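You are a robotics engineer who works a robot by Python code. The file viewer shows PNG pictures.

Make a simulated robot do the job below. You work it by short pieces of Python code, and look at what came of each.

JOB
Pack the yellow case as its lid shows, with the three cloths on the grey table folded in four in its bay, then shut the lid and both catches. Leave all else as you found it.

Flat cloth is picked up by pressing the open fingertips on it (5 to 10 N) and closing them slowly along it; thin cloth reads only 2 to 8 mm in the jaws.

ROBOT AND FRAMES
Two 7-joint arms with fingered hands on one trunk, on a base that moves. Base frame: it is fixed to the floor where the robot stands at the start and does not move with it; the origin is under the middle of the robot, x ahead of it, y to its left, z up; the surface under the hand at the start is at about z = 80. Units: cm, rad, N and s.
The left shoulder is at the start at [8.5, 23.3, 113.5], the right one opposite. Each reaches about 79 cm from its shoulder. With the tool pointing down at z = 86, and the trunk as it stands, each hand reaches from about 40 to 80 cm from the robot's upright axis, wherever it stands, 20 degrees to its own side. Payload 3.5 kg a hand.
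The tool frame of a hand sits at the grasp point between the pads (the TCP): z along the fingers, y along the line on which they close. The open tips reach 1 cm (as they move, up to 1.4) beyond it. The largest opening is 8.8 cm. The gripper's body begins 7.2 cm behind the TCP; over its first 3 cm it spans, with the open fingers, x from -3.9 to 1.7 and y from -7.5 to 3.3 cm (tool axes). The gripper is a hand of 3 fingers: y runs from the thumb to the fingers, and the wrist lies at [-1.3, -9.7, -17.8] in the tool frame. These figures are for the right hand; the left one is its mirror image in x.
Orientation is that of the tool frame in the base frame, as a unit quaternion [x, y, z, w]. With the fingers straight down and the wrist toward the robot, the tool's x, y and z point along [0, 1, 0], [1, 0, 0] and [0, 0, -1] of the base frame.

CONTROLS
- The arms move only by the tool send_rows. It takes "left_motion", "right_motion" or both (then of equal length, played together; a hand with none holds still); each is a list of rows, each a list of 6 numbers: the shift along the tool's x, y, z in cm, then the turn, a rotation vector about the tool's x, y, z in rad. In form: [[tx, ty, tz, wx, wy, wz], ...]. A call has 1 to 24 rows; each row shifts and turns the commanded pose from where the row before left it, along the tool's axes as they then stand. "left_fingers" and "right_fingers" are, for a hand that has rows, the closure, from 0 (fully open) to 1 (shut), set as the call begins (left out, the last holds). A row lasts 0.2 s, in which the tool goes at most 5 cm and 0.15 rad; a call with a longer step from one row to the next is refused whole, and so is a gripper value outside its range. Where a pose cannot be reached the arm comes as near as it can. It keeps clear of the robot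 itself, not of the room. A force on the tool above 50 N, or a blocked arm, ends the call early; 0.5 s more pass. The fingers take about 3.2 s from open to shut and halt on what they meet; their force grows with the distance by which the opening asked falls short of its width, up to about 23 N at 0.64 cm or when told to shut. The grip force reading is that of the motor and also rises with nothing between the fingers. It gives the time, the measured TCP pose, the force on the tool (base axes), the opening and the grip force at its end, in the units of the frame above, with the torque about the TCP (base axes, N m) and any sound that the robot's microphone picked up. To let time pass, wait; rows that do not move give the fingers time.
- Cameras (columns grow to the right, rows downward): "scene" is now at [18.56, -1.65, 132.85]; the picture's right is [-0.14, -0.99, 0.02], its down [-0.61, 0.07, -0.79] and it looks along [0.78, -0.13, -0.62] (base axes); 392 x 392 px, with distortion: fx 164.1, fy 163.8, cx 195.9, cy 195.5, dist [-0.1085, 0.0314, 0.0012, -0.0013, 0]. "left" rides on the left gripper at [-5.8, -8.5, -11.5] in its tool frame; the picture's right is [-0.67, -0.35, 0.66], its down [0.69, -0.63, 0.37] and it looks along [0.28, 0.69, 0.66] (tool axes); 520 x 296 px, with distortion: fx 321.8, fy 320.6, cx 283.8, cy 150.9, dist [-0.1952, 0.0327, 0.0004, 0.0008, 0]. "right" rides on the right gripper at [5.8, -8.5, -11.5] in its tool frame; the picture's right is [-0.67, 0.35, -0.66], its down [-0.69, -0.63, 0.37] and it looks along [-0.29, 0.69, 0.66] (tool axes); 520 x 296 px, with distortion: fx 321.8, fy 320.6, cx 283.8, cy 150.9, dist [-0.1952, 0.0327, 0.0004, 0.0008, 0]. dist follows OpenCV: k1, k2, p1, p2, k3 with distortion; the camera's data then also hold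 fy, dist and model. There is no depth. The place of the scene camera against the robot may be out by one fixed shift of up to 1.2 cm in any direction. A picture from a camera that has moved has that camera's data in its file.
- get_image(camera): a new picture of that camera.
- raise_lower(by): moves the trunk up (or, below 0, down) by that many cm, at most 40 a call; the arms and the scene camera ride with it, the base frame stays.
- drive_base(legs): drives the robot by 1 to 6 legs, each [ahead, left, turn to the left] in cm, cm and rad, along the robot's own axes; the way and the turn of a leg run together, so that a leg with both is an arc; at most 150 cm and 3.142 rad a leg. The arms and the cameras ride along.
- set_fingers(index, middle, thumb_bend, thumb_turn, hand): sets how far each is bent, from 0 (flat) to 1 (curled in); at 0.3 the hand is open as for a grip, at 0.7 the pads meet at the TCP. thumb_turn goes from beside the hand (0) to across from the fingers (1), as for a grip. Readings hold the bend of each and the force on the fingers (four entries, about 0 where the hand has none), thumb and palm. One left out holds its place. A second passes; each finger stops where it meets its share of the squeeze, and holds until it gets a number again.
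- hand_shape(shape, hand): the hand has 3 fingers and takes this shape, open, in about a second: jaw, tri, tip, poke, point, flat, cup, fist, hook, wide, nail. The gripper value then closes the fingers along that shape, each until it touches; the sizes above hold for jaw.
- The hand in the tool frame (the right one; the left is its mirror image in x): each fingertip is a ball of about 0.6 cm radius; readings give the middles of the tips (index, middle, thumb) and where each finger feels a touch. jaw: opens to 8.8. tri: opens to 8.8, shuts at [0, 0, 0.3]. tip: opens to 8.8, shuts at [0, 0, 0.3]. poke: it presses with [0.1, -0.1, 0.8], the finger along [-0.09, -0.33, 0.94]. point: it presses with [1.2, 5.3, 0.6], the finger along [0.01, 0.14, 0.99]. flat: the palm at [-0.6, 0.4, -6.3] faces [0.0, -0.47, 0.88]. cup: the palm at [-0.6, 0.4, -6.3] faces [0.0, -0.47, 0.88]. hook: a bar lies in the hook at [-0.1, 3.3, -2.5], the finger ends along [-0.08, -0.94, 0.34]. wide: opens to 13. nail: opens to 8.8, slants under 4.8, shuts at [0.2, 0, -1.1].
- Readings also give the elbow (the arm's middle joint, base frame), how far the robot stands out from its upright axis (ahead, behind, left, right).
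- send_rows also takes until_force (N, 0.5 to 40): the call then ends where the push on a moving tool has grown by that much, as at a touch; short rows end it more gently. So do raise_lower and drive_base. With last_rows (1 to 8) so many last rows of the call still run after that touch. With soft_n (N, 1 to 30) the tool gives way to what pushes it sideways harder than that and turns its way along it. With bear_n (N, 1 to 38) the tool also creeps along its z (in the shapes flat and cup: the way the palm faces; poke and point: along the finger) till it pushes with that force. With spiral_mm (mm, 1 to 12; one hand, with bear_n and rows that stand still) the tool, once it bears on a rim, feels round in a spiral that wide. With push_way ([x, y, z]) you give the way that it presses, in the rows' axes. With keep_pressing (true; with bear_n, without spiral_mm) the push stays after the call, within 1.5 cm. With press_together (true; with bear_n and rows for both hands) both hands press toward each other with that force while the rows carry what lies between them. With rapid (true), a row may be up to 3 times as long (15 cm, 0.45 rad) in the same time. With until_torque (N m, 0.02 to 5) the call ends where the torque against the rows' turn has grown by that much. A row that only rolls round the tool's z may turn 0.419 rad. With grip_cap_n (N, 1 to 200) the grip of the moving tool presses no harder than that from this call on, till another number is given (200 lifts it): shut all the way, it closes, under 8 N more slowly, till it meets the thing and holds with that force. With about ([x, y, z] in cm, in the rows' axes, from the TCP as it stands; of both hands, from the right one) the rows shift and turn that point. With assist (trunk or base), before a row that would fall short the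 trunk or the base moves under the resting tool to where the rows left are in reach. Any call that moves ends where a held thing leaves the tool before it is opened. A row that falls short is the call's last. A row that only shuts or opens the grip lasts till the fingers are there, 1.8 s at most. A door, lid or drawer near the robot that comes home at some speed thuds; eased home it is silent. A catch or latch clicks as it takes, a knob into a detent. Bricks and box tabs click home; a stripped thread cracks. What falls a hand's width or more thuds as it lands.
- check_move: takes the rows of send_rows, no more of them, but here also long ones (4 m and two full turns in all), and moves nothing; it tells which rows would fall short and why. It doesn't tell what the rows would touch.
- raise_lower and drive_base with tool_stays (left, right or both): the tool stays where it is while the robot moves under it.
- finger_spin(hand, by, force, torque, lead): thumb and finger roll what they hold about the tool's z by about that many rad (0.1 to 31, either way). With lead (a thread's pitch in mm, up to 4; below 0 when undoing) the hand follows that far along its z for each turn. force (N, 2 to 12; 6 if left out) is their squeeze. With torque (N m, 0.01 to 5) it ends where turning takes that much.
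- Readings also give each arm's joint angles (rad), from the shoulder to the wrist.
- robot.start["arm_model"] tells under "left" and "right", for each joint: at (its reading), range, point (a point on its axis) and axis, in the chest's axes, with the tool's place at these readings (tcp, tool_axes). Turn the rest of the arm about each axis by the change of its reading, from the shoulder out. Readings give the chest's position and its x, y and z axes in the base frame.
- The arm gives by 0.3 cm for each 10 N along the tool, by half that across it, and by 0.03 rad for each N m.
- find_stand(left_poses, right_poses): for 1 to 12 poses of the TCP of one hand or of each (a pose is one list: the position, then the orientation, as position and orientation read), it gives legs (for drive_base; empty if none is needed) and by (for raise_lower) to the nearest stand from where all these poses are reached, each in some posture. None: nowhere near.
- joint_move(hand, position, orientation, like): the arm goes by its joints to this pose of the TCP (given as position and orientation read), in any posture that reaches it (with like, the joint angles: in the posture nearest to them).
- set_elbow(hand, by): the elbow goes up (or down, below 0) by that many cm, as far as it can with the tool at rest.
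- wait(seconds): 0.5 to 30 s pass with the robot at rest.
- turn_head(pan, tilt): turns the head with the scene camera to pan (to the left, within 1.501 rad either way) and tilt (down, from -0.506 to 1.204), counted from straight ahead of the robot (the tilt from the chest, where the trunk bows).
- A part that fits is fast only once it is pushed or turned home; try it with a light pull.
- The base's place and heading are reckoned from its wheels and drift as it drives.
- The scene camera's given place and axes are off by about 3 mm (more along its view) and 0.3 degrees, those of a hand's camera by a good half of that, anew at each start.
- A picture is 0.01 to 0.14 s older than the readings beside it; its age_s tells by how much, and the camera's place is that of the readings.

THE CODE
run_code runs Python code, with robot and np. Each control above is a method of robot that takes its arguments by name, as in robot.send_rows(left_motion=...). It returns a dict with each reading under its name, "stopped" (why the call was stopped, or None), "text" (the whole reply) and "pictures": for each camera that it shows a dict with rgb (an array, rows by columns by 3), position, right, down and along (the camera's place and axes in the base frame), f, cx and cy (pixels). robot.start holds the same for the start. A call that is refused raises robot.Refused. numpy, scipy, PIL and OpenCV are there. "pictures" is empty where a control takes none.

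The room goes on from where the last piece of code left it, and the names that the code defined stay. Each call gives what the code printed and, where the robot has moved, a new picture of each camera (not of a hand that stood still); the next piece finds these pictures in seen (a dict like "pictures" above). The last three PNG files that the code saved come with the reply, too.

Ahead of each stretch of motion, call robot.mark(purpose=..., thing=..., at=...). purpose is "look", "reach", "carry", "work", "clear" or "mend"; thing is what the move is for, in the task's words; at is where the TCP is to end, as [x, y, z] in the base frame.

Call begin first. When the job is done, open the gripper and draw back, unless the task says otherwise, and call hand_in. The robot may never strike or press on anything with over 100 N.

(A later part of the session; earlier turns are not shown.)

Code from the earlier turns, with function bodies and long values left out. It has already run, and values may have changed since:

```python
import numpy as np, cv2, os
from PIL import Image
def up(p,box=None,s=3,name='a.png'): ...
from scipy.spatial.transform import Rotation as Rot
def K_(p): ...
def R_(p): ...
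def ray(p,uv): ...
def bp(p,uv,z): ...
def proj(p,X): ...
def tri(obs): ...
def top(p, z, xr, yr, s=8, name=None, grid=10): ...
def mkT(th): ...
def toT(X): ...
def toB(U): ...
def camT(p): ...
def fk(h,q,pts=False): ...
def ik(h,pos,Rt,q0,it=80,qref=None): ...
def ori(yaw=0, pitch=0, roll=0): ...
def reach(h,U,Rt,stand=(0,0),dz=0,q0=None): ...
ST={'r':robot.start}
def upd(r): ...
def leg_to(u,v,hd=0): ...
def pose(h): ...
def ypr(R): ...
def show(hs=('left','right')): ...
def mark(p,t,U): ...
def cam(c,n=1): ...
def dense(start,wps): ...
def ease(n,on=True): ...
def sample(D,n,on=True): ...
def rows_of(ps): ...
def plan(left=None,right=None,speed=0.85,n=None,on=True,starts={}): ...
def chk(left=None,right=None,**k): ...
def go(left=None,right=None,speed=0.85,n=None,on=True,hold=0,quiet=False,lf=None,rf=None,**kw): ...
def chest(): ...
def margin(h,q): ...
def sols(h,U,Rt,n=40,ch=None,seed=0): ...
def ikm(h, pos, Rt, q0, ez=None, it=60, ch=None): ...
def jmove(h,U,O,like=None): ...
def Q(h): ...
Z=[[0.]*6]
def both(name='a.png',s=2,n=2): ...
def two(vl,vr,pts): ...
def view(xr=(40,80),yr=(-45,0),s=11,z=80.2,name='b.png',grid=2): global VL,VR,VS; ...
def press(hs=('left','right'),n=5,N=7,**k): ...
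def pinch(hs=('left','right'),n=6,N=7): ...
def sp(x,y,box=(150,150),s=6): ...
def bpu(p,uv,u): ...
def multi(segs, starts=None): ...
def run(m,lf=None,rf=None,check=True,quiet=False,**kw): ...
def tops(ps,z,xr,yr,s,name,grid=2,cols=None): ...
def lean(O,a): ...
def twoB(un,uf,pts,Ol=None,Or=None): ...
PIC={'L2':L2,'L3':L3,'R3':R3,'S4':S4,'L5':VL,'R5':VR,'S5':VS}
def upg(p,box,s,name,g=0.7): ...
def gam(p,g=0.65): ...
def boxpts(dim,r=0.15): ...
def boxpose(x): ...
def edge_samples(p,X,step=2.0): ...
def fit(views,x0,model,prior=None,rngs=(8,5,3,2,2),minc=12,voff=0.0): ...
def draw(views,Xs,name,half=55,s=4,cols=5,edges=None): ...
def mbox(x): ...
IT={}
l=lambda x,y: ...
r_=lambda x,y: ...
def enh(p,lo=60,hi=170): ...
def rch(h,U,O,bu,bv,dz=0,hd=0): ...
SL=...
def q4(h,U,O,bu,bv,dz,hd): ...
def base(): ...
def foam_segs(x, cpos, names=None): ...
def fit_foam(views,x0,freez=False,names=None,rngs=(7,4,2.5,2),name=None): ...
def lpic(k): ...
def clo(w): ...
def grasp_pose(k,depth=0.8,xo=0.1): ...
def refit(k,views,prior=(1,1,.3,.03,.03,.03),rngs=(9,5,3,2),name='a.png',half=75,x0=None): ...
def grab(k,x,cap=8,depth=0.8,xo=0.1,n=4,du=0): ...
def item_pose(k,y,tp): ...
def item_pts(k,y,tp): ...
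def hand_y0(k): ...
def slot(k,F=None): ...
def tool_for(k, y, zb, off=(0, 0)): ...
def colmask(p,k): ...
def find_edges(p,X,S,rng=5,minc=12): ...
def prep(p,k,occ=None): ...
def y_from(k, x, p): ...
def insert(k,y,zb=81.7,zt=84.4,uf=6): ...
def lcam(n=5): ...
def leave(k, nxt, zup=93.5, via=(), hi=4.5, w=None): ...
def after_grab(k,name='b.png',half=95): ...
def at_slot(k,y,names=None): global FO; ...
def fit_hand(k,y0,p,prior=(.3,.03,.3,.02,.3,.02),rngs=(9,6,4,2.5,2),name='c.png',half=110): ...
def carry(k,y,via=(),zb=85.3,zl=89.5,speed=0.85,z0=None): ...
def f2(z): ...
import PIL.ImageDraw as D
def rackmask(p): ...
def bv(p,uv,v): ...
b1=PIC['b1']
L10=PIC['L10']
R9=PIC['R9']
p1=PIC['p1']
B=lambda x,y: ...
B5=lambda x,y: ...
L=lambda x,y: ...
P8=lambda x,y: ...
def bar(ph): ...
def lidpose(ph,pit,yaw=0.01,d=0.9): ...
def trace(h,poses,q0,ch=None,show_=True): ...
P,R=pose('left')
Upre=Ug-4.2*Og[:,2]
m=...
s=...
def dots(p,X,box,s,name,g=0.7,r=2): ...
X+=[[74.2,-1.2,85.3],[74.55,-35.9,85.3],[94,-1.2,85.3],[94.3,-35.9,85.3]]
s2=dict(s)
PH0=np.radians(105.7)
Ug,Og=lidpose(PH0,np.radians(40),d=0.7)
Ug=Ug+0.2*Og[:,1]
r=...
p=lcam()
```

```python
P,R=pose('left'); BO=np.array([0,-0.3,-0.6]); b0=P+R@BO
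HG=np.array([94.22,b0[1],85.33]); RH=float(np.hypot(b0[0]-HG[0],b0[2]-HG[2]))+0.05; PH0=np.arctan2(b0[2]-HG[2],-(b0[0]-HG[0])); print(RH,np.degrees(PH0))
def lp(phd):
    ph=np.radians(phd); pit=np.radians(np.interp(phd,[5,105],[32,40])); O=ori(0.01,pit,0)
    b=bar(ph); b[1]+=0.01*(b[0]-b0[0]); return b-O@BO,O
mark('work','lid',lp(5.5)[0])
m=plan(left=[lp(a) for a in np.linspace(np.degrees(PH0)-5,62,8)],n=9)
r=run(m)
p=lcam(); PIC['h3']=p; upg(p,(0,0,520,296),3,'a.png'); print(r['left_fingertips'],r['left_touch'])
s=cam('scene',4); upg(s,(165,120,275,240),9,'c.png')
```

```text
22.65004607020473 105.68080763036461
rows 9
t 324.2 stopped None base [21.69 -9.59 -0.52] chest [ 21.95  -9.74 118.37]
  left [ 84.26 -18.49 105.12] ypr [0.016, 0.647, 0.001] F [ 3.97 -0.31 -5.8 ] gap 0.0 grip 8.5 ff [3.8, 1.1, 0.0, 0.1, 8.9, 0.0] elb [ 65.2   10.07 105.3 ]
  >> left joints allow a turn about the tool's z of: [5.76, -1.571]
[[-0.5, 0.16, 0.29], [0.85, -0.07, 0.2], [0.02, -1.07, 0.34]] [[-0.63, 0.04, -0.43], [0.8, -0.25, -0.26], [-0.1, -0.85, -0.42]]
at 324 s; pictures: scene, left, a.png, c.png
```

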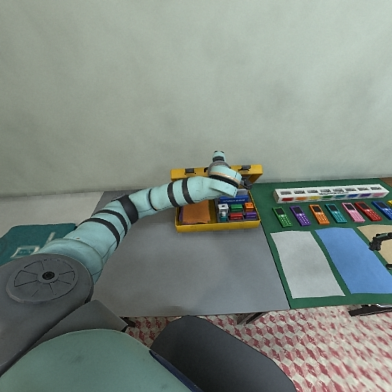

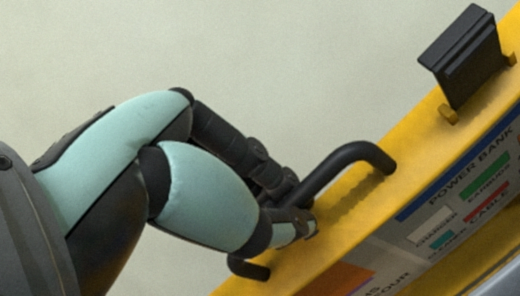

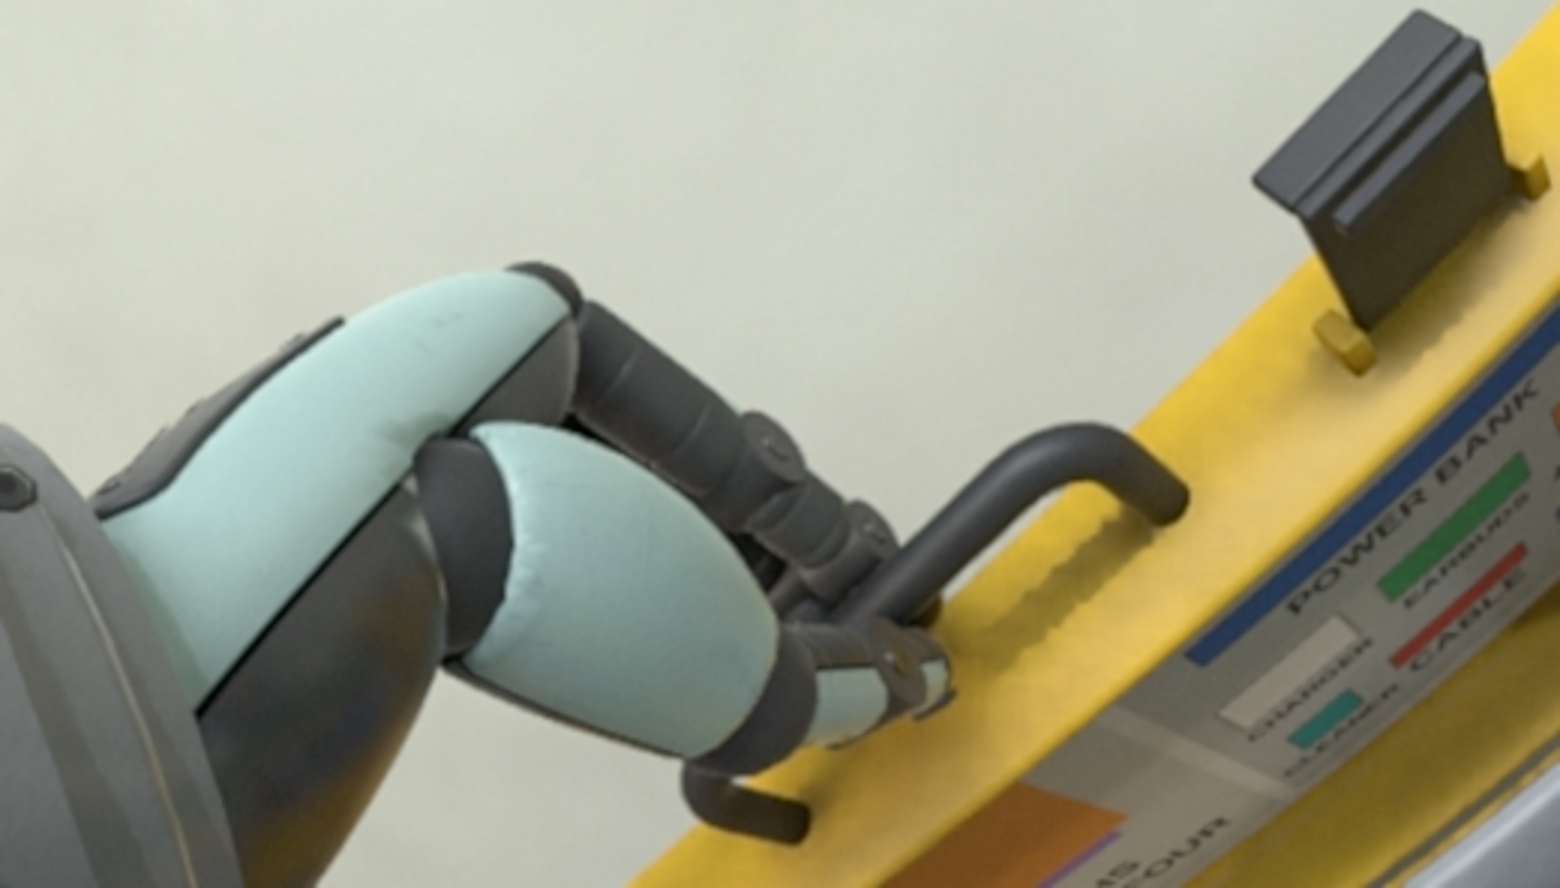

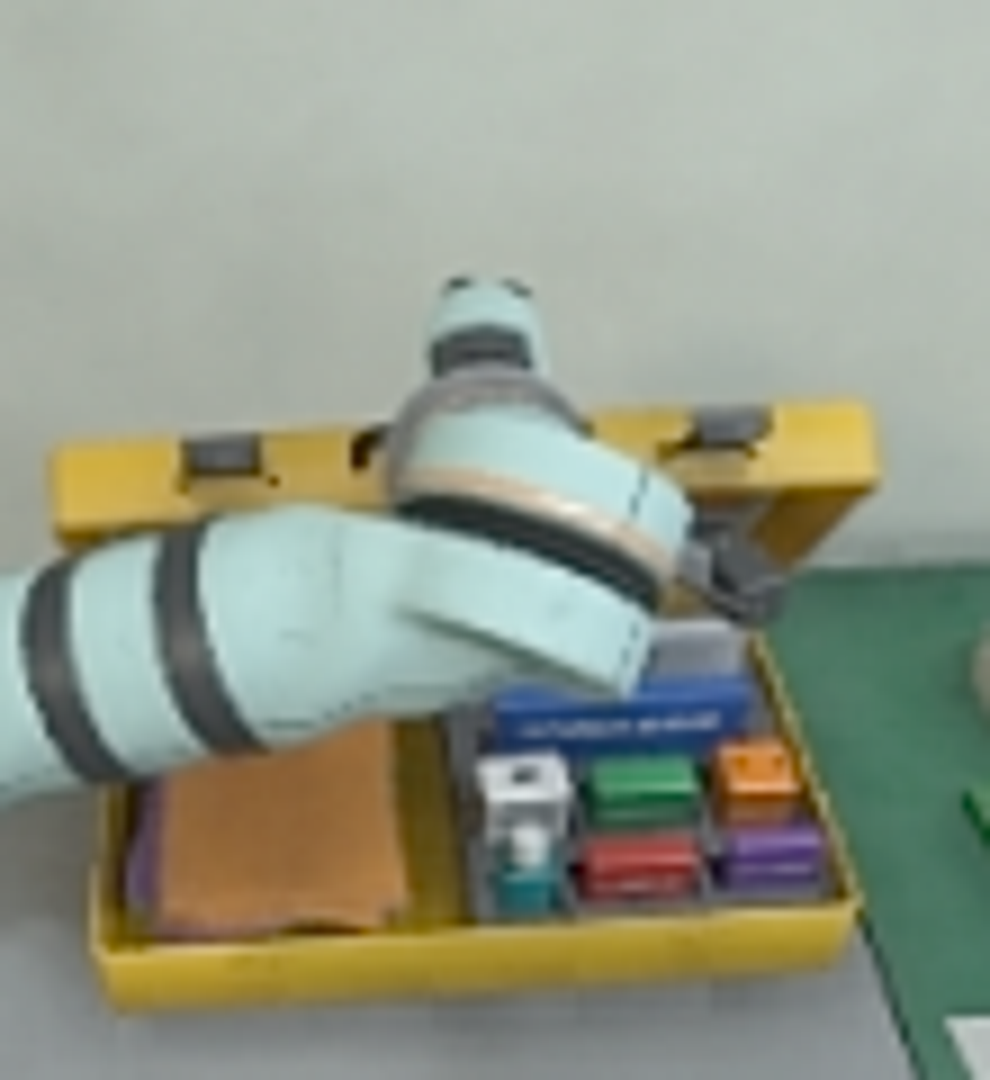

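```python
s=cam('scene',8); PIC['S12']=s; s0=PIC['S11']
print(s0['position'],s['position'],s0['along'],s['along'])
def shift(a,b,c,h=6):
    A=cv2.resize(a['rgb'][c[1]-h-4:c[1]+h+4,c[0]-h-4:c[0]+h+4].astype(np.float32),None,fx=10,fy=10,interpolation=cv2.INTER_CUBIC)[40:-40,40:-40]
    Bm=cv2.resize(b['rgb'][c[1]-h-4:c[1]+h+4,c[0]-h-4:c[0]+h+4].astype(np.float32),None,fx=10,fy=10,interpolation=cv2.INTER_CUBIC)
    r_=cv2.matchTemplate(Bm,A,cv2.TM_CCOEFF_NORMED); _,mx,_,loc=cv2.minMaxLoc(r_); return (np.array(loc)-40)/10,round(mx,3)
for n_,c in dict(FL=(178,227),FR=(258,224),mid=(218,226),items=(236,211),adapter=(250,206),cloth=(186,219),phones=(284,215),phones2=(300,214),rack=(100,232)).items(): print(n_,shift(s0,s,c))
# lid pose from the hand camera: lugs and handle feet at known v
for n_,q,pts in (('h2',PIC['h2'],[(L(1378,345),-26.62),(L(1198,560),-23.0)]),('h3',p,[(L(1332,328),-26.62),(L(1528,172),-30.4),(L(1168,503),-23.0),(L(795,822),-14.0)])):
    print(n_,[np.round(bv(q,uv,v),2) for uv,v in pts])
P,R=pose('left'); print(P+R@BO, ST['r']['text'][:300])
```

```text
[ 34.95 -12.02 138.66] [ 35.12 -11.98 138.69] [ 0.72  0.02 -0.7 ] [ 0.71  0.02 -0.7 ]
FL (array([0., 1.]), 0.985)
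FR (array([0.1, 0.3]), 0.984)
mid (array([0. , 0.6]), 0.974)
items (array([0.1, 0.4]), 0.95)
adapter (array([0. , 0.3]), 0.969)
cloth (array([-0.3,  0.7]), 0.851)
phones (array([0.1, 0.2]), 0.99)
phones2 (array([0.1, 0.2]), 0.99)
rack (array([4., 4.]), 0.58)
h2 [array([ 99.03, -26.62, 105.4 ]), array([ 99.39, -23.  , 104.74])]
h3 [array([ 84.05, -26.62, 103.72]), array([ 84.35, -30.4 , 103.18]), array([ 85.38, -23.  , 102.93]), array([ 84.84, -14.  , 103.16])]
[ 83.66 -18.5  105.42] time: 324.2
left_position: [59.1, -62.84, 105.12]
left_orientation: [0.835, 0.449, 0.151, 0.28]
left_ft_force: [3.1, -2.5, -5.8]
left_wrist_torque: [0.14, -0.04, 0.15]
left_finger_gap: 0.0
left_finger_force: 8.5
left_shape: jaw
left_bend: [0.71, 0.72, 0.68, 1.0]
left_finger forces: [3.8, 1.1, 0.0, 0
at 324 s; pictures: none, as the robot has not moved
```

```python
P,R=pose('left'); b0=P+R@BO
HG=np.array([94.05,b0[1],85.33]); R1=float(np.hypot(b0[0]-HG[0],b0[2]-HG[2])); A1=np.degrees(np.arctan2(b0[2]-HG[2],-(b0[0]-HG[0]))); print(R1,A1)
def lp(phd):
    ph=np.radians(phd); pit=np.radians(np.interp(phd,[5,62],[32,37])); O=ori(0.02,pit,0)
    rr=np.interp(phd,[5,A1-6,A1],[R1-0.35,R1-0.4,R1]); b=HG+rr*np.array([-np.cos(ph),0,np.sin(ph)]); b[1]+=0.02*(b[0]-b0[0]); return b-O@BO,O
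mark('work','lid',lp(5)[0])
m=multi([dict(left=[lp(a) for a in np.linspace(A1-5,12,9)],n=11),dict(left=[lp(8.5),lp(5.0)],n=6)])
r=run(m)
if r is not None:
    print(r['text'][-400:]); p=lcam(); PIC['h4']=p; upg(p,(0,0,520,296),3,'a.png'); print(r['left_fingertips'],r['left_touch'])
    s=cam('scene',4); PIC['S13']=s; upg(s,(160,160,280,260),9,'c.png')
```

```text
22.61632509926377 62.64675292196599
rows 17
t 327.9 stopped None base [21.48 -9.6  -0.52] chest [ 21.74  -9.75 118.39]
  left [ 72.25 -18.72  87.13] ypr [0.018, 0.559, 0.0] F [ 1.59 -0.73 -0.5 ] gap 0.0 grip 7.6 ff [4.7, 0.1, 0.0, 0.1, 7.7, 0.0] elb [57.73 10.9  95.7 ]
  >> left joints allow a turn about the tool's z of: [2.269, -1.047]
.67, 0.649]
right_elbow: [-21.3, -57.6, 104.1]
left joints allow a turn about the tool's z of: [2.269, -1.047]
trunk travel left (down, up): [-26.0, 19.5]
robot x, y, heading: [12.38, -19.92, -1.119]
stands out: [56.0, 24.0, 42.0, 55.0]
chest position: [12.44, -20.32, 118.39]
chest axes: [[0.4369, -0.8934, -0.1043], [0.8983, 0.4393, 0.0005], [0.0454, -0.094, 0.9945]]
head pan, tilt: [0.497, 0.682]
[[-0.51, 0.23, 0.34], [0.88, -0.05, 0.02], [-0.07, -0.7, 0.22]] [[-0.47, 0.08, -1.1], None, [-0.03, -0.68, -0.57]]
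at 328 s; pictures: scene, left, a.png, c.png
```

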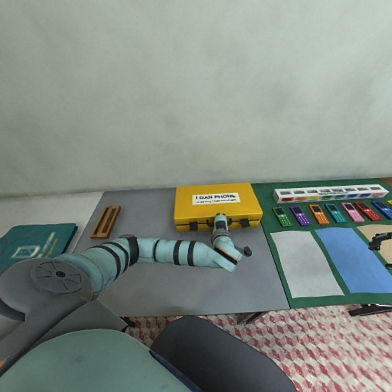

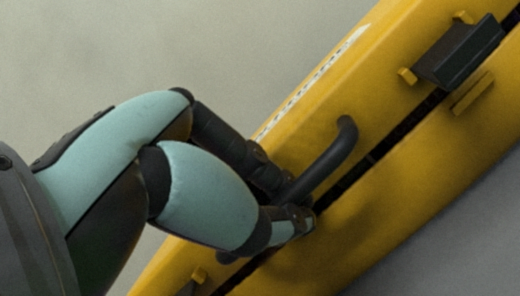

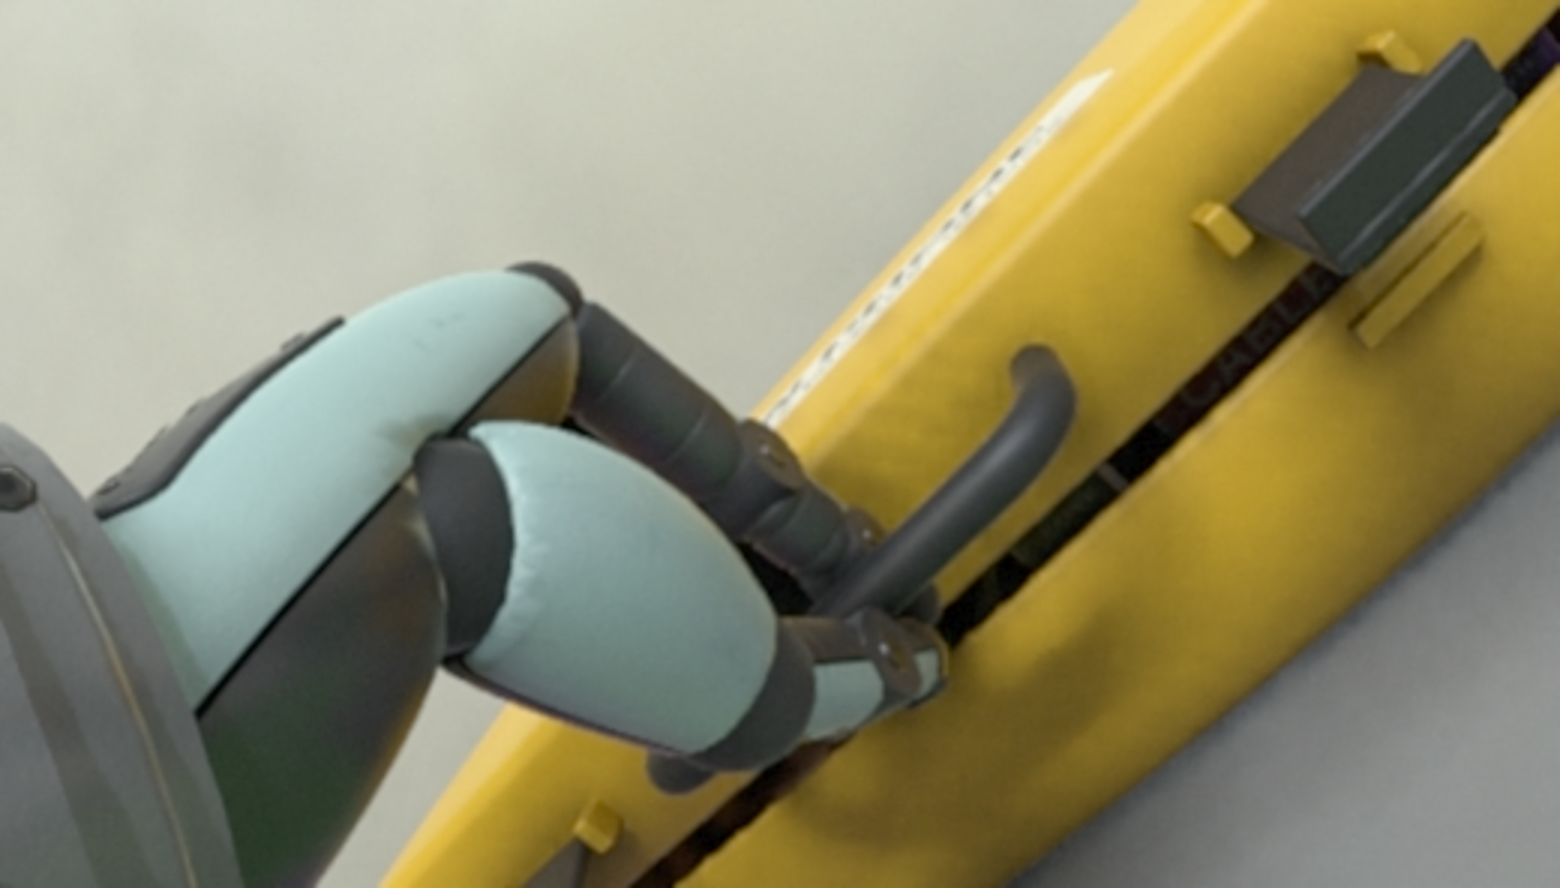

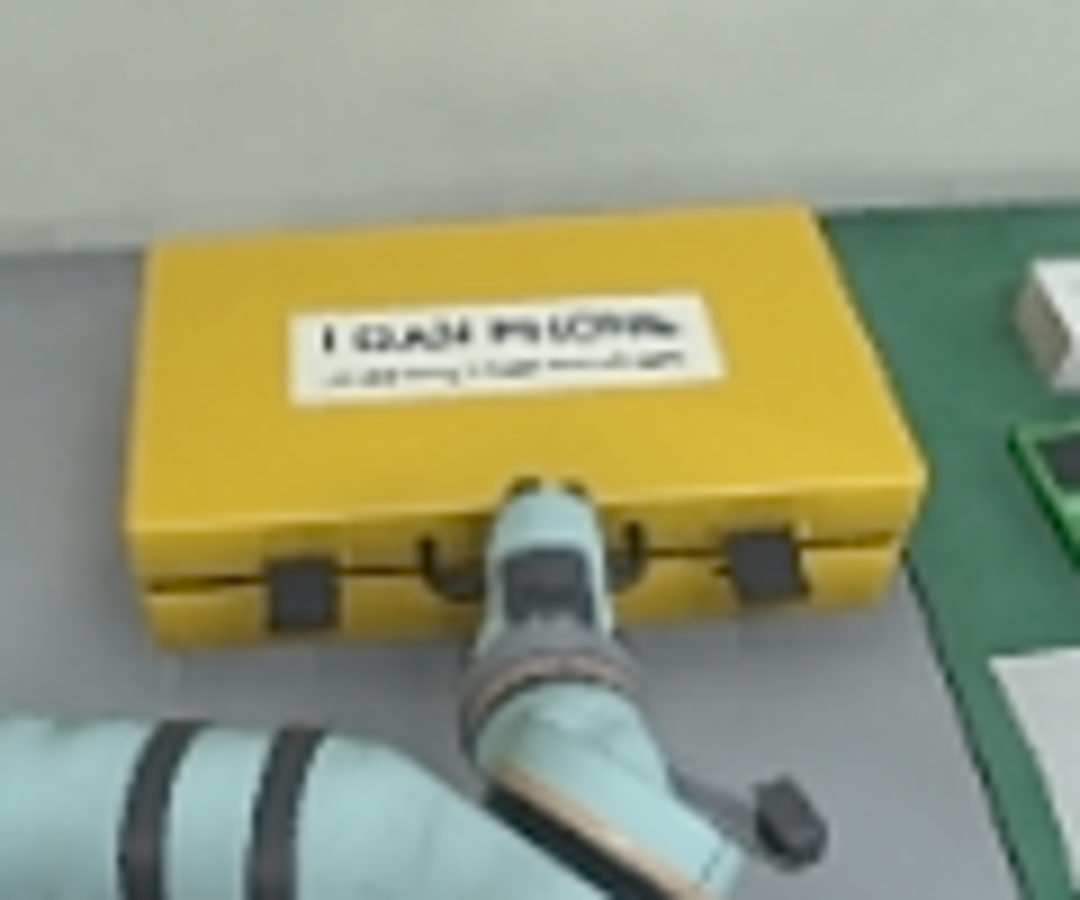

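```python
P,R=pose('left'); U=P+[-0.1,0,-0.85]; mark('work','lid',U)
r=go(left=[(U,R)],n=4,on=False,until_force=6)
p=lcam(); PIC['h5']=p; upg(p,(0,0,520,296),3,'a.png'); print(r['left_fingertips'],r['left_touch']); print([l for l in r['text'].split('\n') if 'ound' in l or 'hear' in l])
```

```text
rows 4
t 329.0 stopped None base [21.47 -9.59 -0.52] chest [ 21.74  -9.74 118.39]
  left [ 72.16 -18.74  86.32] ypr [0.017, 0.556, -0.001] F [ 2.19 -0.2  -0.1 ] gap 0.0 grip 8.1 ff [5.0, 0.1, 0.0, 0.0, 7.9, 0.0] elb [57.59 10.93 95.6 ]
  >> left joints allow a turn about the tool's z of: [2.269, -1.047]
[[-0.51, 0.23, 0.34], [0.88, -0.05, 0.02], [-0.07, -0.7, 0.22]] [[-0.51, 0.11, -1.08], None, [0.02, -0.64, -0.56]]
[]
at 329 s; pictures: scene, left, a.png
```

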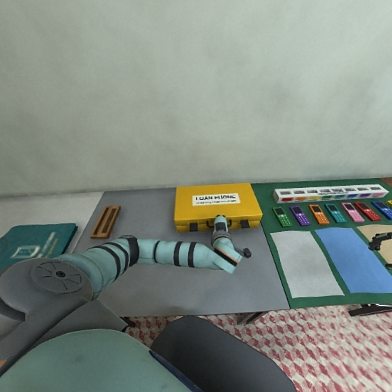

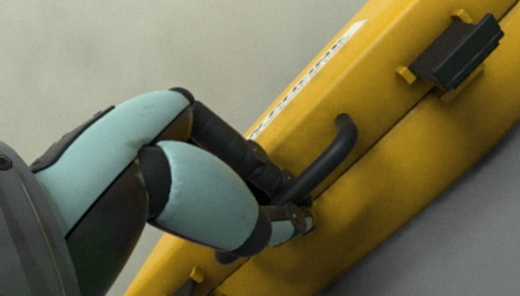

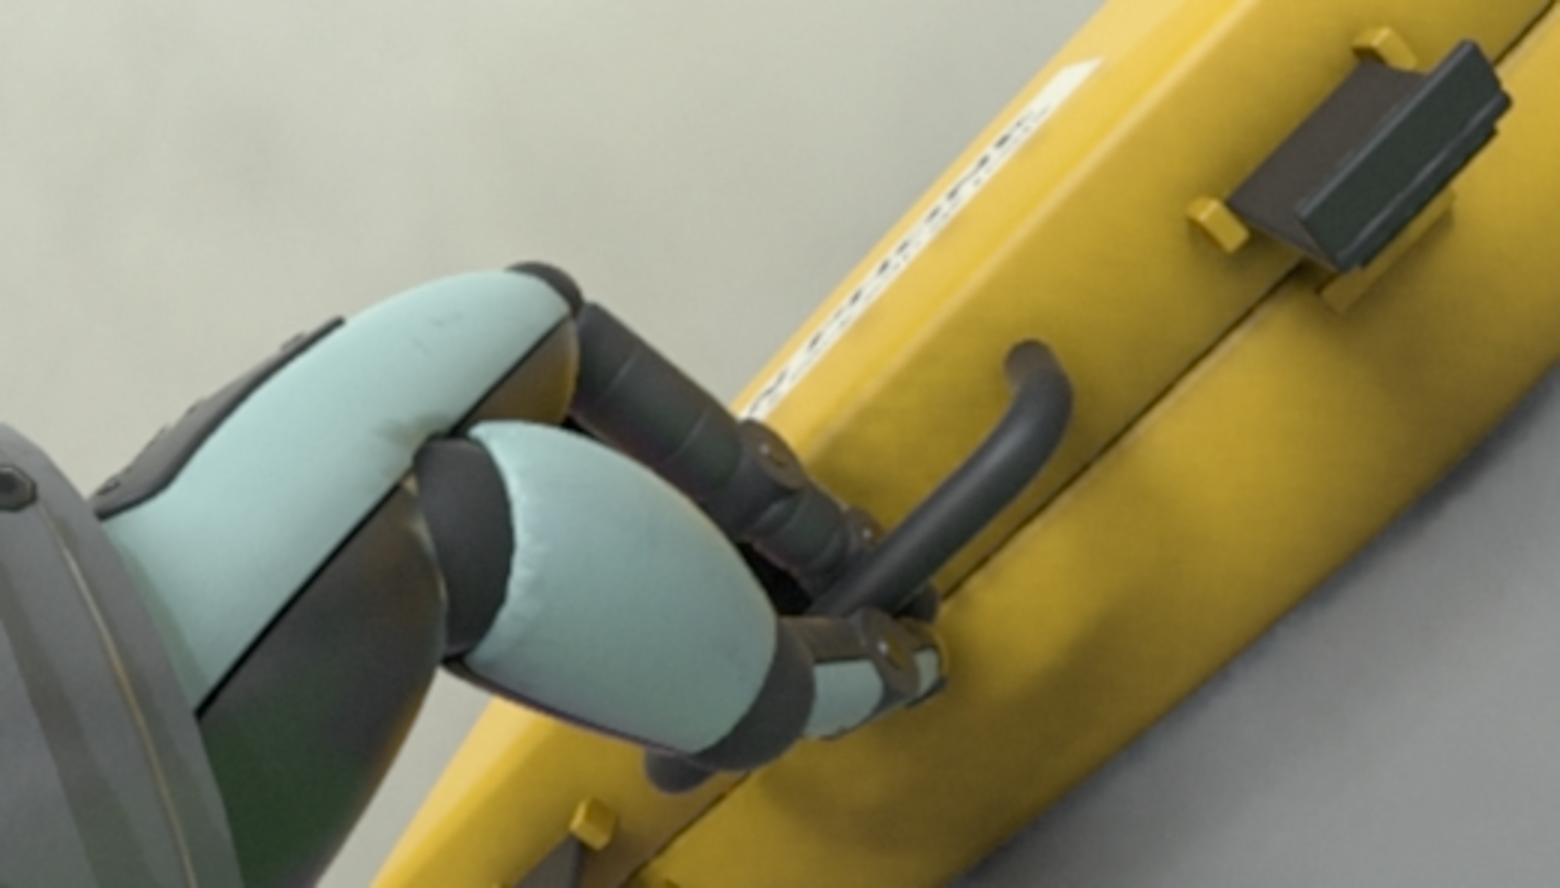

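```python
P,R=pose('left'); print('bar',P+R@np.array([0,-0.3,-0.8]))
for n_,uv,v in [('lug L',L(1218,225),-26.75),('lug L top-front',L(1189,212),-26.6),('lug R',L(1385,48),-30.5),('root',L(1228,203),-27.1),('tip L',L(1343,268),-27.1),('tab top L',L(1298,210),-27.1),('tab top R',L(1470,40),-30.1),('tip R',L(1511,100),-30.1),('keeper L',L(1322,293),-27.3),('keeper L bot',L(1340,312),-27.3),('handle foot',L(1030,362),-23.1),('left catch lug R',L(592,825),-10.4)]:
    print(n_,np.round(bv(p,uv,v),2))
def bu(p,uv,u):
    d=ray(p,uv)[0]; o=np.array(p['position'],float); return o+d*(u-o[0])/d[0]
print('seam',[np.round(bu(p,L(*a),74.1),2) for a in((1550,3),(1290,272),(1000,553),(640,868))])
print('bottom',[np.round(bp(p,L(*a),80.2),2) for a in((1555,368),(1300,605),(960,875))])
print('top edge',[np.round(bu(p,L(*a),74.2),2) for a in((1235,10),(1000,255),(830,460))])
print('left lug', np.round(bu(p,L(592,825),73.6),2), np.round(bu(p,L(1218,225),73.8),2), np.round(bu(p,L(1385,48),73.85),2))
UL=np.array([83,-18.5,89.8]); OL=ori(-1.15,0,0)
trace('left',[(P+[-1.5,0,3],R),(np.array([73,-18,94]),ori(-0.4,0.35)),(np.array([79,-18,94]),ori(-0.9,0.1)),(UL,OL)],Q('left'))
O=ori(0.02,np.radians(50))
trace('right',[(np.array([60,-45,95.]),ori(0,0.45)),(np.array([70,-28.6,90.]),O),(np.array([72.6,-28.6,84.6]),O),(np.array([66,-18,90.]),O),(np.array([71,-8.3,88.]),O),(np.array([72.3,-8.3,84.6]),O)],Q('right'))
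```

```text
bar [ 71.49 -18.75  86.84]
lug L [ 72.63 -26.75  87.02]
lug L top-front [ 72.86 -26.6   87.4 ]
lug R [ 73.17 -30.5   86.96]
root [ 72.83 -27.1   87.09]
tip L [ 69.54 -27.1   86.54]
tab top L [ 69.3  -27.1   87.53]
tab top R [ 69.77 -30.1   87.33]
tip R [ 69.87 -30.1   86.39]
keeper L [ 73.2  -27.3   84.86]
keeper L bot [ 73.09 -27.3   84.46]
handle foot [ 75.21 -23.1   86.83]
left catch lug R [ 73.37 -10.4   86.73]
seam [array([ 74.1 , -33.67,  85.2 ]), array([ 74.1 , -27.28,  85.12]), array([ 74.1 , -20.41,  85.  ]), array([74.1 , -9.44, 85.  ])]
bottom [array([ 74.08, -29.82,  80.2 ]), array([ 73.97, -23.51,  80.2 ]), array([ 73.84, -14.58,  80.2 ])]
top edge [array([ 74.2 , -29.46,  88.79]), array([ 74.2 , -24.15,  88.73]), array([ 74.2 , -19.62,  88.36])]
left lug [ 73.6  -10.18  86.66] [ 73.8  -26.9   86.65] [ 73.85 -30.76  86.75]
[ 70.7 -18.7  89.3] err 0.00 0.000 marg 0.50 j3 [ 0.43  0.36 -0.78  2.02  0.02 -2.13  1.97] elb [52. 10. 91.]
[ 73 -18  94] err 0.00 0.000 marg 0.30 j3 [ 0.47  0.59 -0.51  2.21  0.54 -1.84  1.49] elb [56. 15. 95.]
[ 79 -18  94] err 0.00 0.000 marg 0.64 j3 [ 0.86  1.07 -0.77  1.88  1.21 -1.17  0.91] elb [ 65.  19. 109.]
[ 83.  -18.5  89.8] err 0.00 0.000 marg 1.01 j3 [ 0.89  0.93 -0.75  1.5   1.51 -1.13  0.28] elb [ 65.  16. 108.]
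[ 60. -45.  95.] err 0.00 0.000 marg 0.42 j3 [ 0.57  0.82 -0.59  2.1   0.72 -1.04  0.88] elb [ 18. -57. 100.]
[ 70.  -28.6  90. ] err 0.00 0.000 marg 0.68 j1 [ 0.56  0.28 -0.89  1.68 -0.54 -0.66  1.38] elb [ 25. -44.  92.]
[ 72.6 -28.6  84.6] err 0.00 0.000 marg 0.62 j1 [ 0.63  0.22 -0.96  1.39 -0.89 -0.57  1.76] elb [ 27. -43.  93.]
[ 66. -18.  90.] err 0.00 0.000 marg 0.58 j1 [ 0.62  0.18 -1.19  1.74 -0.57 -1.05  1.63] elb [ 27. -41.  92.]
[71.  -8.3 88. ] err 0.00 0.000 marg 0.27 j1 [ 0.9  -0.13 -1.4   1.27 -0.5  -1.22  1.99] elb [ 36. -34.  97.]
[72.3 -8.3 84.6] err 0.00 0.000 marg 0.21 j1 [ 0.9  -0.19 -1.44  1.06 -0.59 -1.15  2.13] elb [ 36. -32.  97.]
at 329 s; pictures: none, as the robot has not moved
```

```python
PV={'R':np.array([73.55,-28.8,86.75]),'L':np.array([73.2,-8.3,86.7])}
mark('reach','catches',PV['R']+[-2.1,0,0.7])
r=upd(robot.hand_shape(shape='poke',hand='right')); print(r['right_fingertips'],r['right_bend'])
TIP=np.array(r['right_fingertips'][0]); 
if TIP[2]<-0.5: TIP=np.array(max(r['right_fingertips'],key=lambda t:t[2]))
def poke(c,yaw=0.02,pit=50): 
    O=ori(yaw,np.radians(pit)); return np.array(c,float)-O@TIP,O
P,R=pose('left'); Pr,Rr=pose('right')
P1=P-0.45*R[:,1]; P2=P1-2.3*R[:,2]
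UL=np.array([83,-18.5,90.6]); OL=ori(-1.15,0,0)
pre=poke(PV['R']+[-2.6,0,3.2])
m=multi([dict(left=[(P1,R)],right=[(Pr,Rr)],n=4,on=False),dict(left=[(P2,R)],right=[(Pr,Rr)],n=3),
         dict(left=[(np.array([70.3,-18.7,92]),ori(-0.15,0.48)),(np.array([74,-18.5,94.5]),ori(-0.55,0.28)),(np.array([81,-18.5,93.5]),ori(-1.05,0.05)),(UL,OL)],
              right=[(np.array([58,-48,97.]),ori(-0.04,0.3)),(np.array([67,-33,93.5]),ori(0.01,0.75)),pre],n=15)])
run(m,check='only'); print(np.abs(np.array(m['left_motion'])).max(0),np.abs(np.array(m['right_motion'])).max(0))
```

```text
[[0.25, 0.27, 0.35], [-0.73, -0.34, -3.66], [0.88, 0.15, -3.11]] [0.71, 0.91, 1.0, 0.94]
ok 22
[1.22 1.06 1.85 0.04 0.04 0.09] [2.48 1.28 2.13 0.07 0.01 0.01]
at 331 s; pictures: scene, right
```

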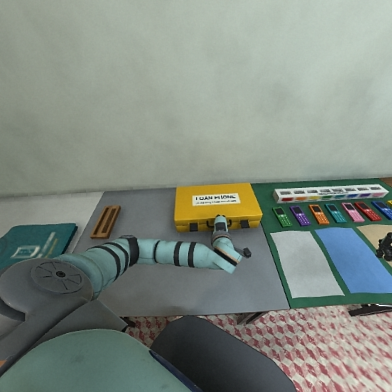

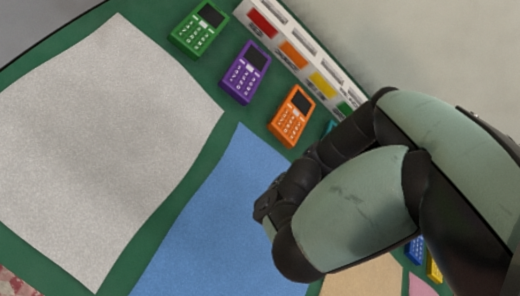

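```python
def poses_of(h,rows):
    P,R=pose(h); out=[]
    for r_ in rows: P=P+R@np.array(r_[:3]); R=R@Rot.from_rotvec(r_[3:]).as_matrix(); out.append((P,R))
    return out
SPH=np.array([[0,0,-0.5,1.8],[0,0,-4.5,4],[0,-2,-9,4.5],[-0.7,-6,-13.5,4.5],[-1.3,-9.7,-17.8,5.5],[5.8,-8.5,-11.5,2.8]])
def sph(h,P,R):
    S=SPH.copy()
    if h=='left': S[:,0]*=-1
    return S[:,:3]@R.T+P,S[:,3]
def gap(pl,pr):
    a,ra=sph('left',*pl); b,rb=sph('right',*pr); return (np.linalg.norm(a[:,None]-b[None],axis=2)-ra[:,None]-rb[None]).min()
g_=[gap(a,b) for a,b in zip(poses_of('left',m['left_motion']),poses_of('right',m['right_motion']))]; print(np.round(g_,1))
print('at L catch',gap((UL-[0,0,.9],OL),poke(PV['L']+[-2.6,0,3.2],0.25)),gap((UL-[0,0,.9],OL),poke(PV['L']+[-2.1,0,0.7],0.25)))
if min(g_)>3:
    mark('reach','lid',UL)
    r=run(m,lf=clo(1.5))
    pl=lcam(); PIC['k1']=pl; upg(pl,(0,0,520,296),3,'a.png'); pr=cam('right',5); PIC['r1']=pr; upg(pr,(0,0,520,296),3,'b.png')
    s=cam('scene',4); PIC['S14']=s; upg(s,(160,160,280,260),9,'c.png')
```

```text
[30.3 30.3 30.3 30.3 30.1 29.7 29.5 28.5 26.2 24.  22.2 20.7 19.6 18.6 17.8 17.2 16.1 14.6 13.2 12.2 11.6 11.3]
at L catch 4.915860839001944 6.5554486275830435
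rows 22
t 336.4 stopped None base [21.57 -9.43 -0.52] chest [ 21.83  -9.58 118.34]
  left [ 83.04 -18.6   90.23] ypr [-1.151, 0.002, 0.0] F [1.1  0.87 0.2 ] gap 1.62 grip 0.1 ff [0.0, 0.0, 0.1, 0.1, 0.0, 0.0] elb [ 66.68  16.06 112.  ]
  right [ 70.53 -29.    90.  ] ypr [0.021, 0.869, -0.003] F [ 1.11  0.15 -0.5 ] gap 0.0 grip 0.0 ff [0.0, 0.0, 0.0, 0.1, 0.1, 0.1] elb [ 22.74 -36.42  89.5 ]
  >> left joints allow a turn about the tool's z of: [1.396, -1.92]
  >> right joints allow a turn about the tool's z of: [0.175, -2.793]
at 336 s; pictures: scene, right, left, a.png, b.png, c.png
```

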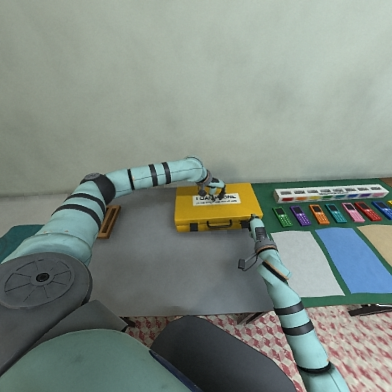

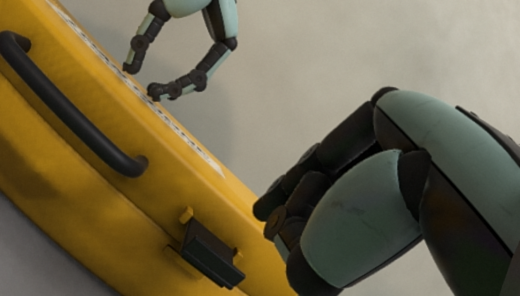

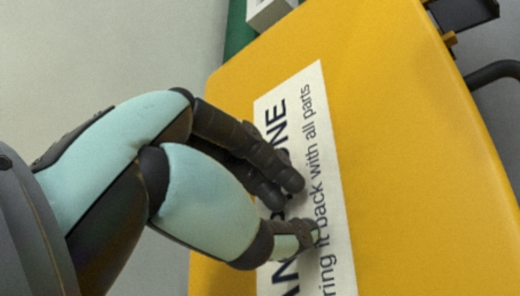

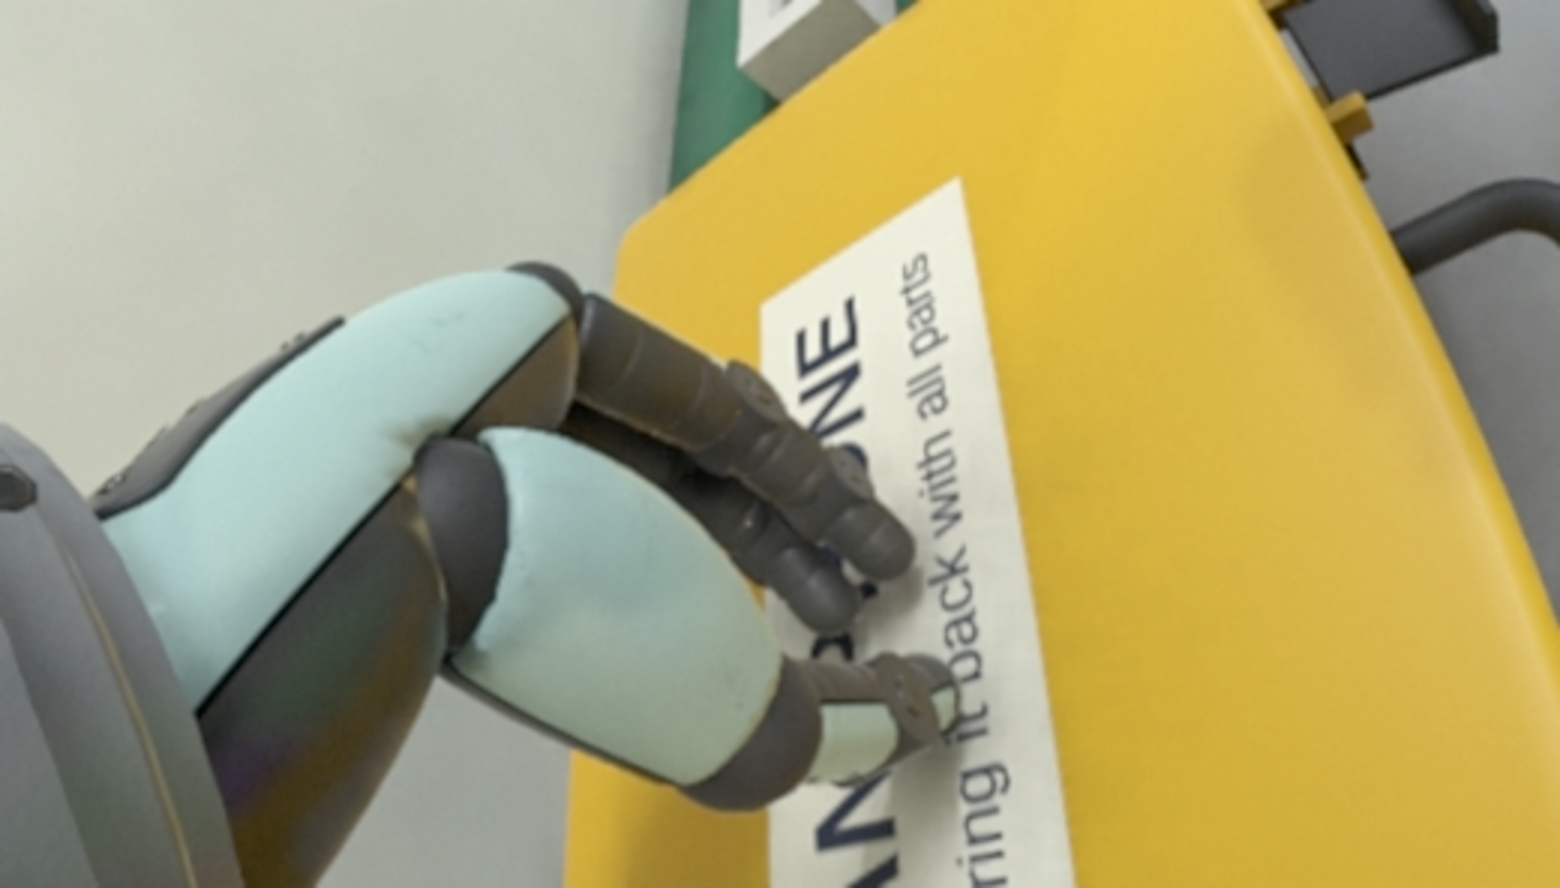

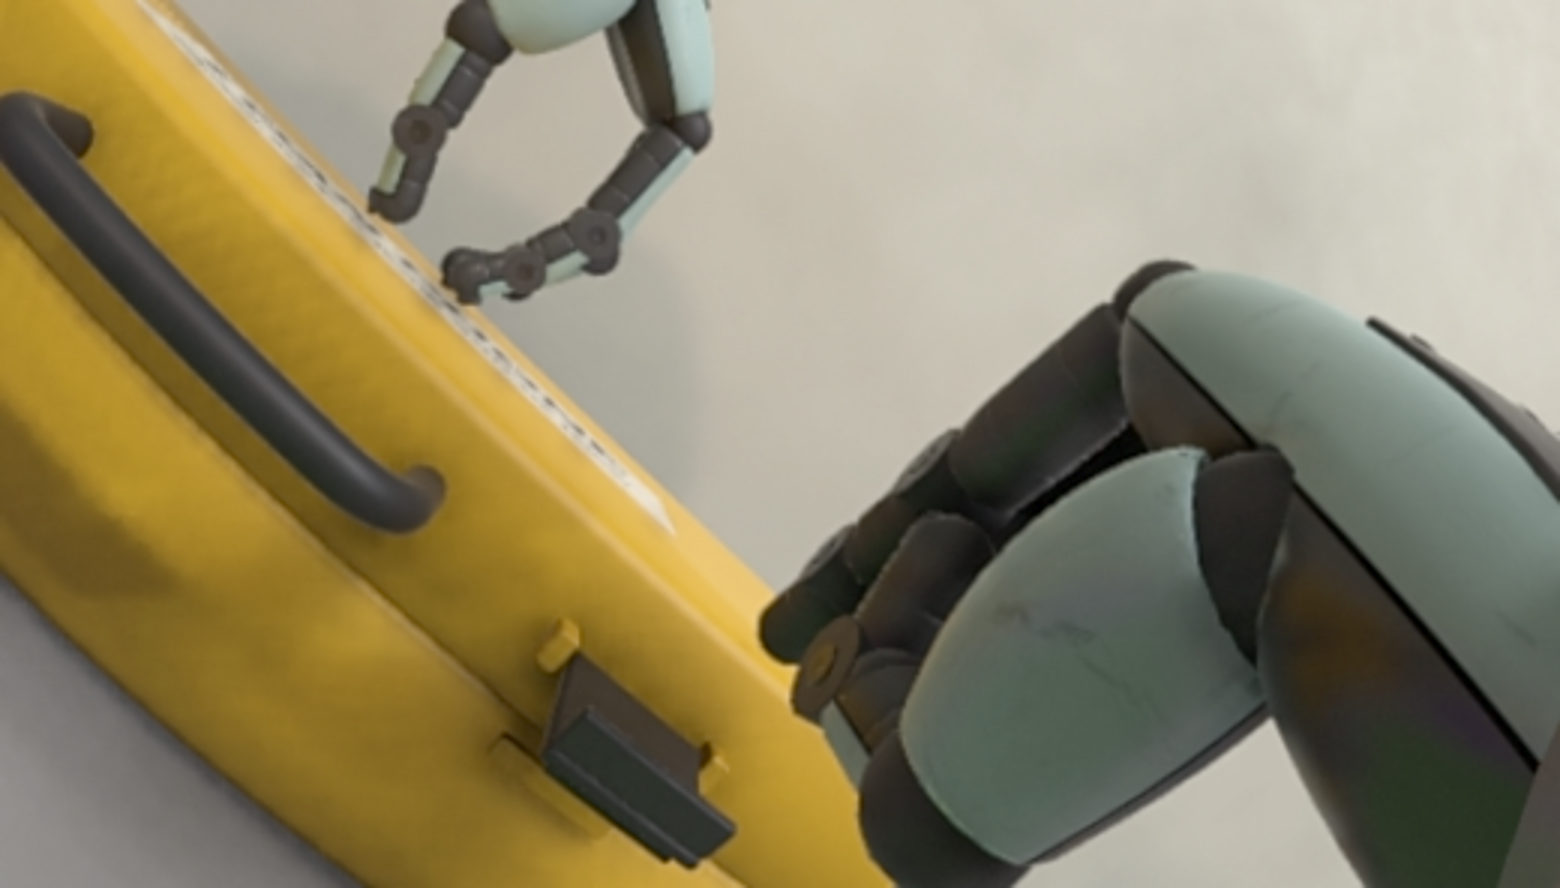

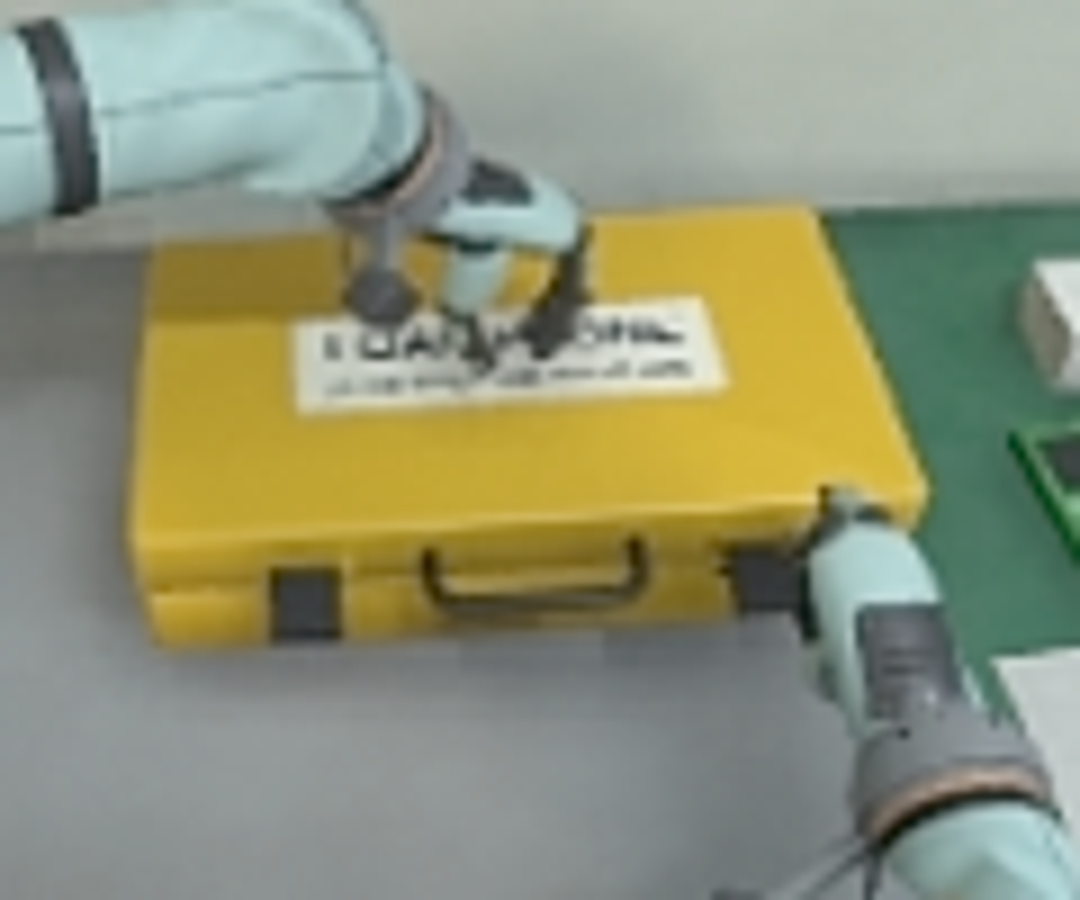

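```python
h5=PIC['h5']
print('lug L top-front-left',tri([(h5,L(1189,212)),(pr,L(553,628)),(pl,L(1373,125))]))
print('lug L centre',tri([(h5,L(1218,225)),(pr,L(558,645)),(pl,L(1350,115))]))
print('lug R centre',tri([(h5,L(1385,48)),(pr,L(712,765))]))
print('tab top L',tri([(h5,L(1298,210)),(pr,L(588,707)),(pl,L(1500,15))]))
print('tab top R',tri([(h5,L(1470,40)),(pr,L(737,828))]))
print('tip L',tri([(h5,L(1343,268)),(pr,L(543,765)),(pl,L(1499,50))]))
print('tip R',tri([(h5,L(1511,100)),(pr,L(693,868))]))
print('root L',tri([(h5,L(1228,203)),(pr,L(578,652)),(pl,L(1368,95))]))
print('handle foot',tri([(h5,L(1030,362)),(pr,L(422,488))]))
print(np.round(bu(pr,L(70,125),73.85),2), np.round(bu(pr,L(422,488),74.0),2))
P,R=pose('right'); print('tip ball',P+R@TIP, proj(pr,(P+R@TIP)[None])*3+1.5)
mark('work','lid',[83,-18.5,89.6])
r=press(hs=('left',),n=6,N=16,keep_pressing=True)
```

```text
lug L top-front-left (array([ 73.34, -26.48,  86.94]), [0.36, 0.16, 0.23])
lug L centre (array([ 73.6 , -26.86,  86.65]), [0.07, 0.12, 0.06])
lug R centre (array([ 75.91, -31.55,  86.12]), [0.01, 0.01])
tab top L (array([ 70.24, -27.19,  87.05]), [0.16, 0.09, 0.08])
tab top R (array([ 72.44, -31.35,  86.35]), [0.02, 0.02])
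tip L (array([ 70.41, -27.29,  85.96]), [0.18, 0.19, 0.02])
tip R (array([ 72.6 , -31.36,  85.17]), [0.02, 0.02])
root L (array([ 73.13, -27.08,  86.87]), [0.14, 0.07, 0.08])
handle foot (array([ 76.18, -23.02,  86.5 ]), [0.07, 0.07])
[ 73.85 -13.78  87.  ] [ 74.   -23.09  86.93]
tip ball [ 70.97 -28.74  89.98] [[790.49 618.82]]
t 338.1 stopped None base [21.35 -9.37 -0.52] chest [ 21.61  -9.52 118.35]
  left [ 83.01 -18.73  89.79] ypr [-1.151, 0.002, 0.0] F [ 1.85  1.02 15.  ] gap 1.67 grip 0.0 ff [3.7, 0.6, 0.1, 0.0, 9.8, 0.0] elb [ 66.63  15.78 111.7 ]
  >> left joints allow a turn about the tool's z of: [1.396, -1.92]
at 338 s; pictures: scene, left
```

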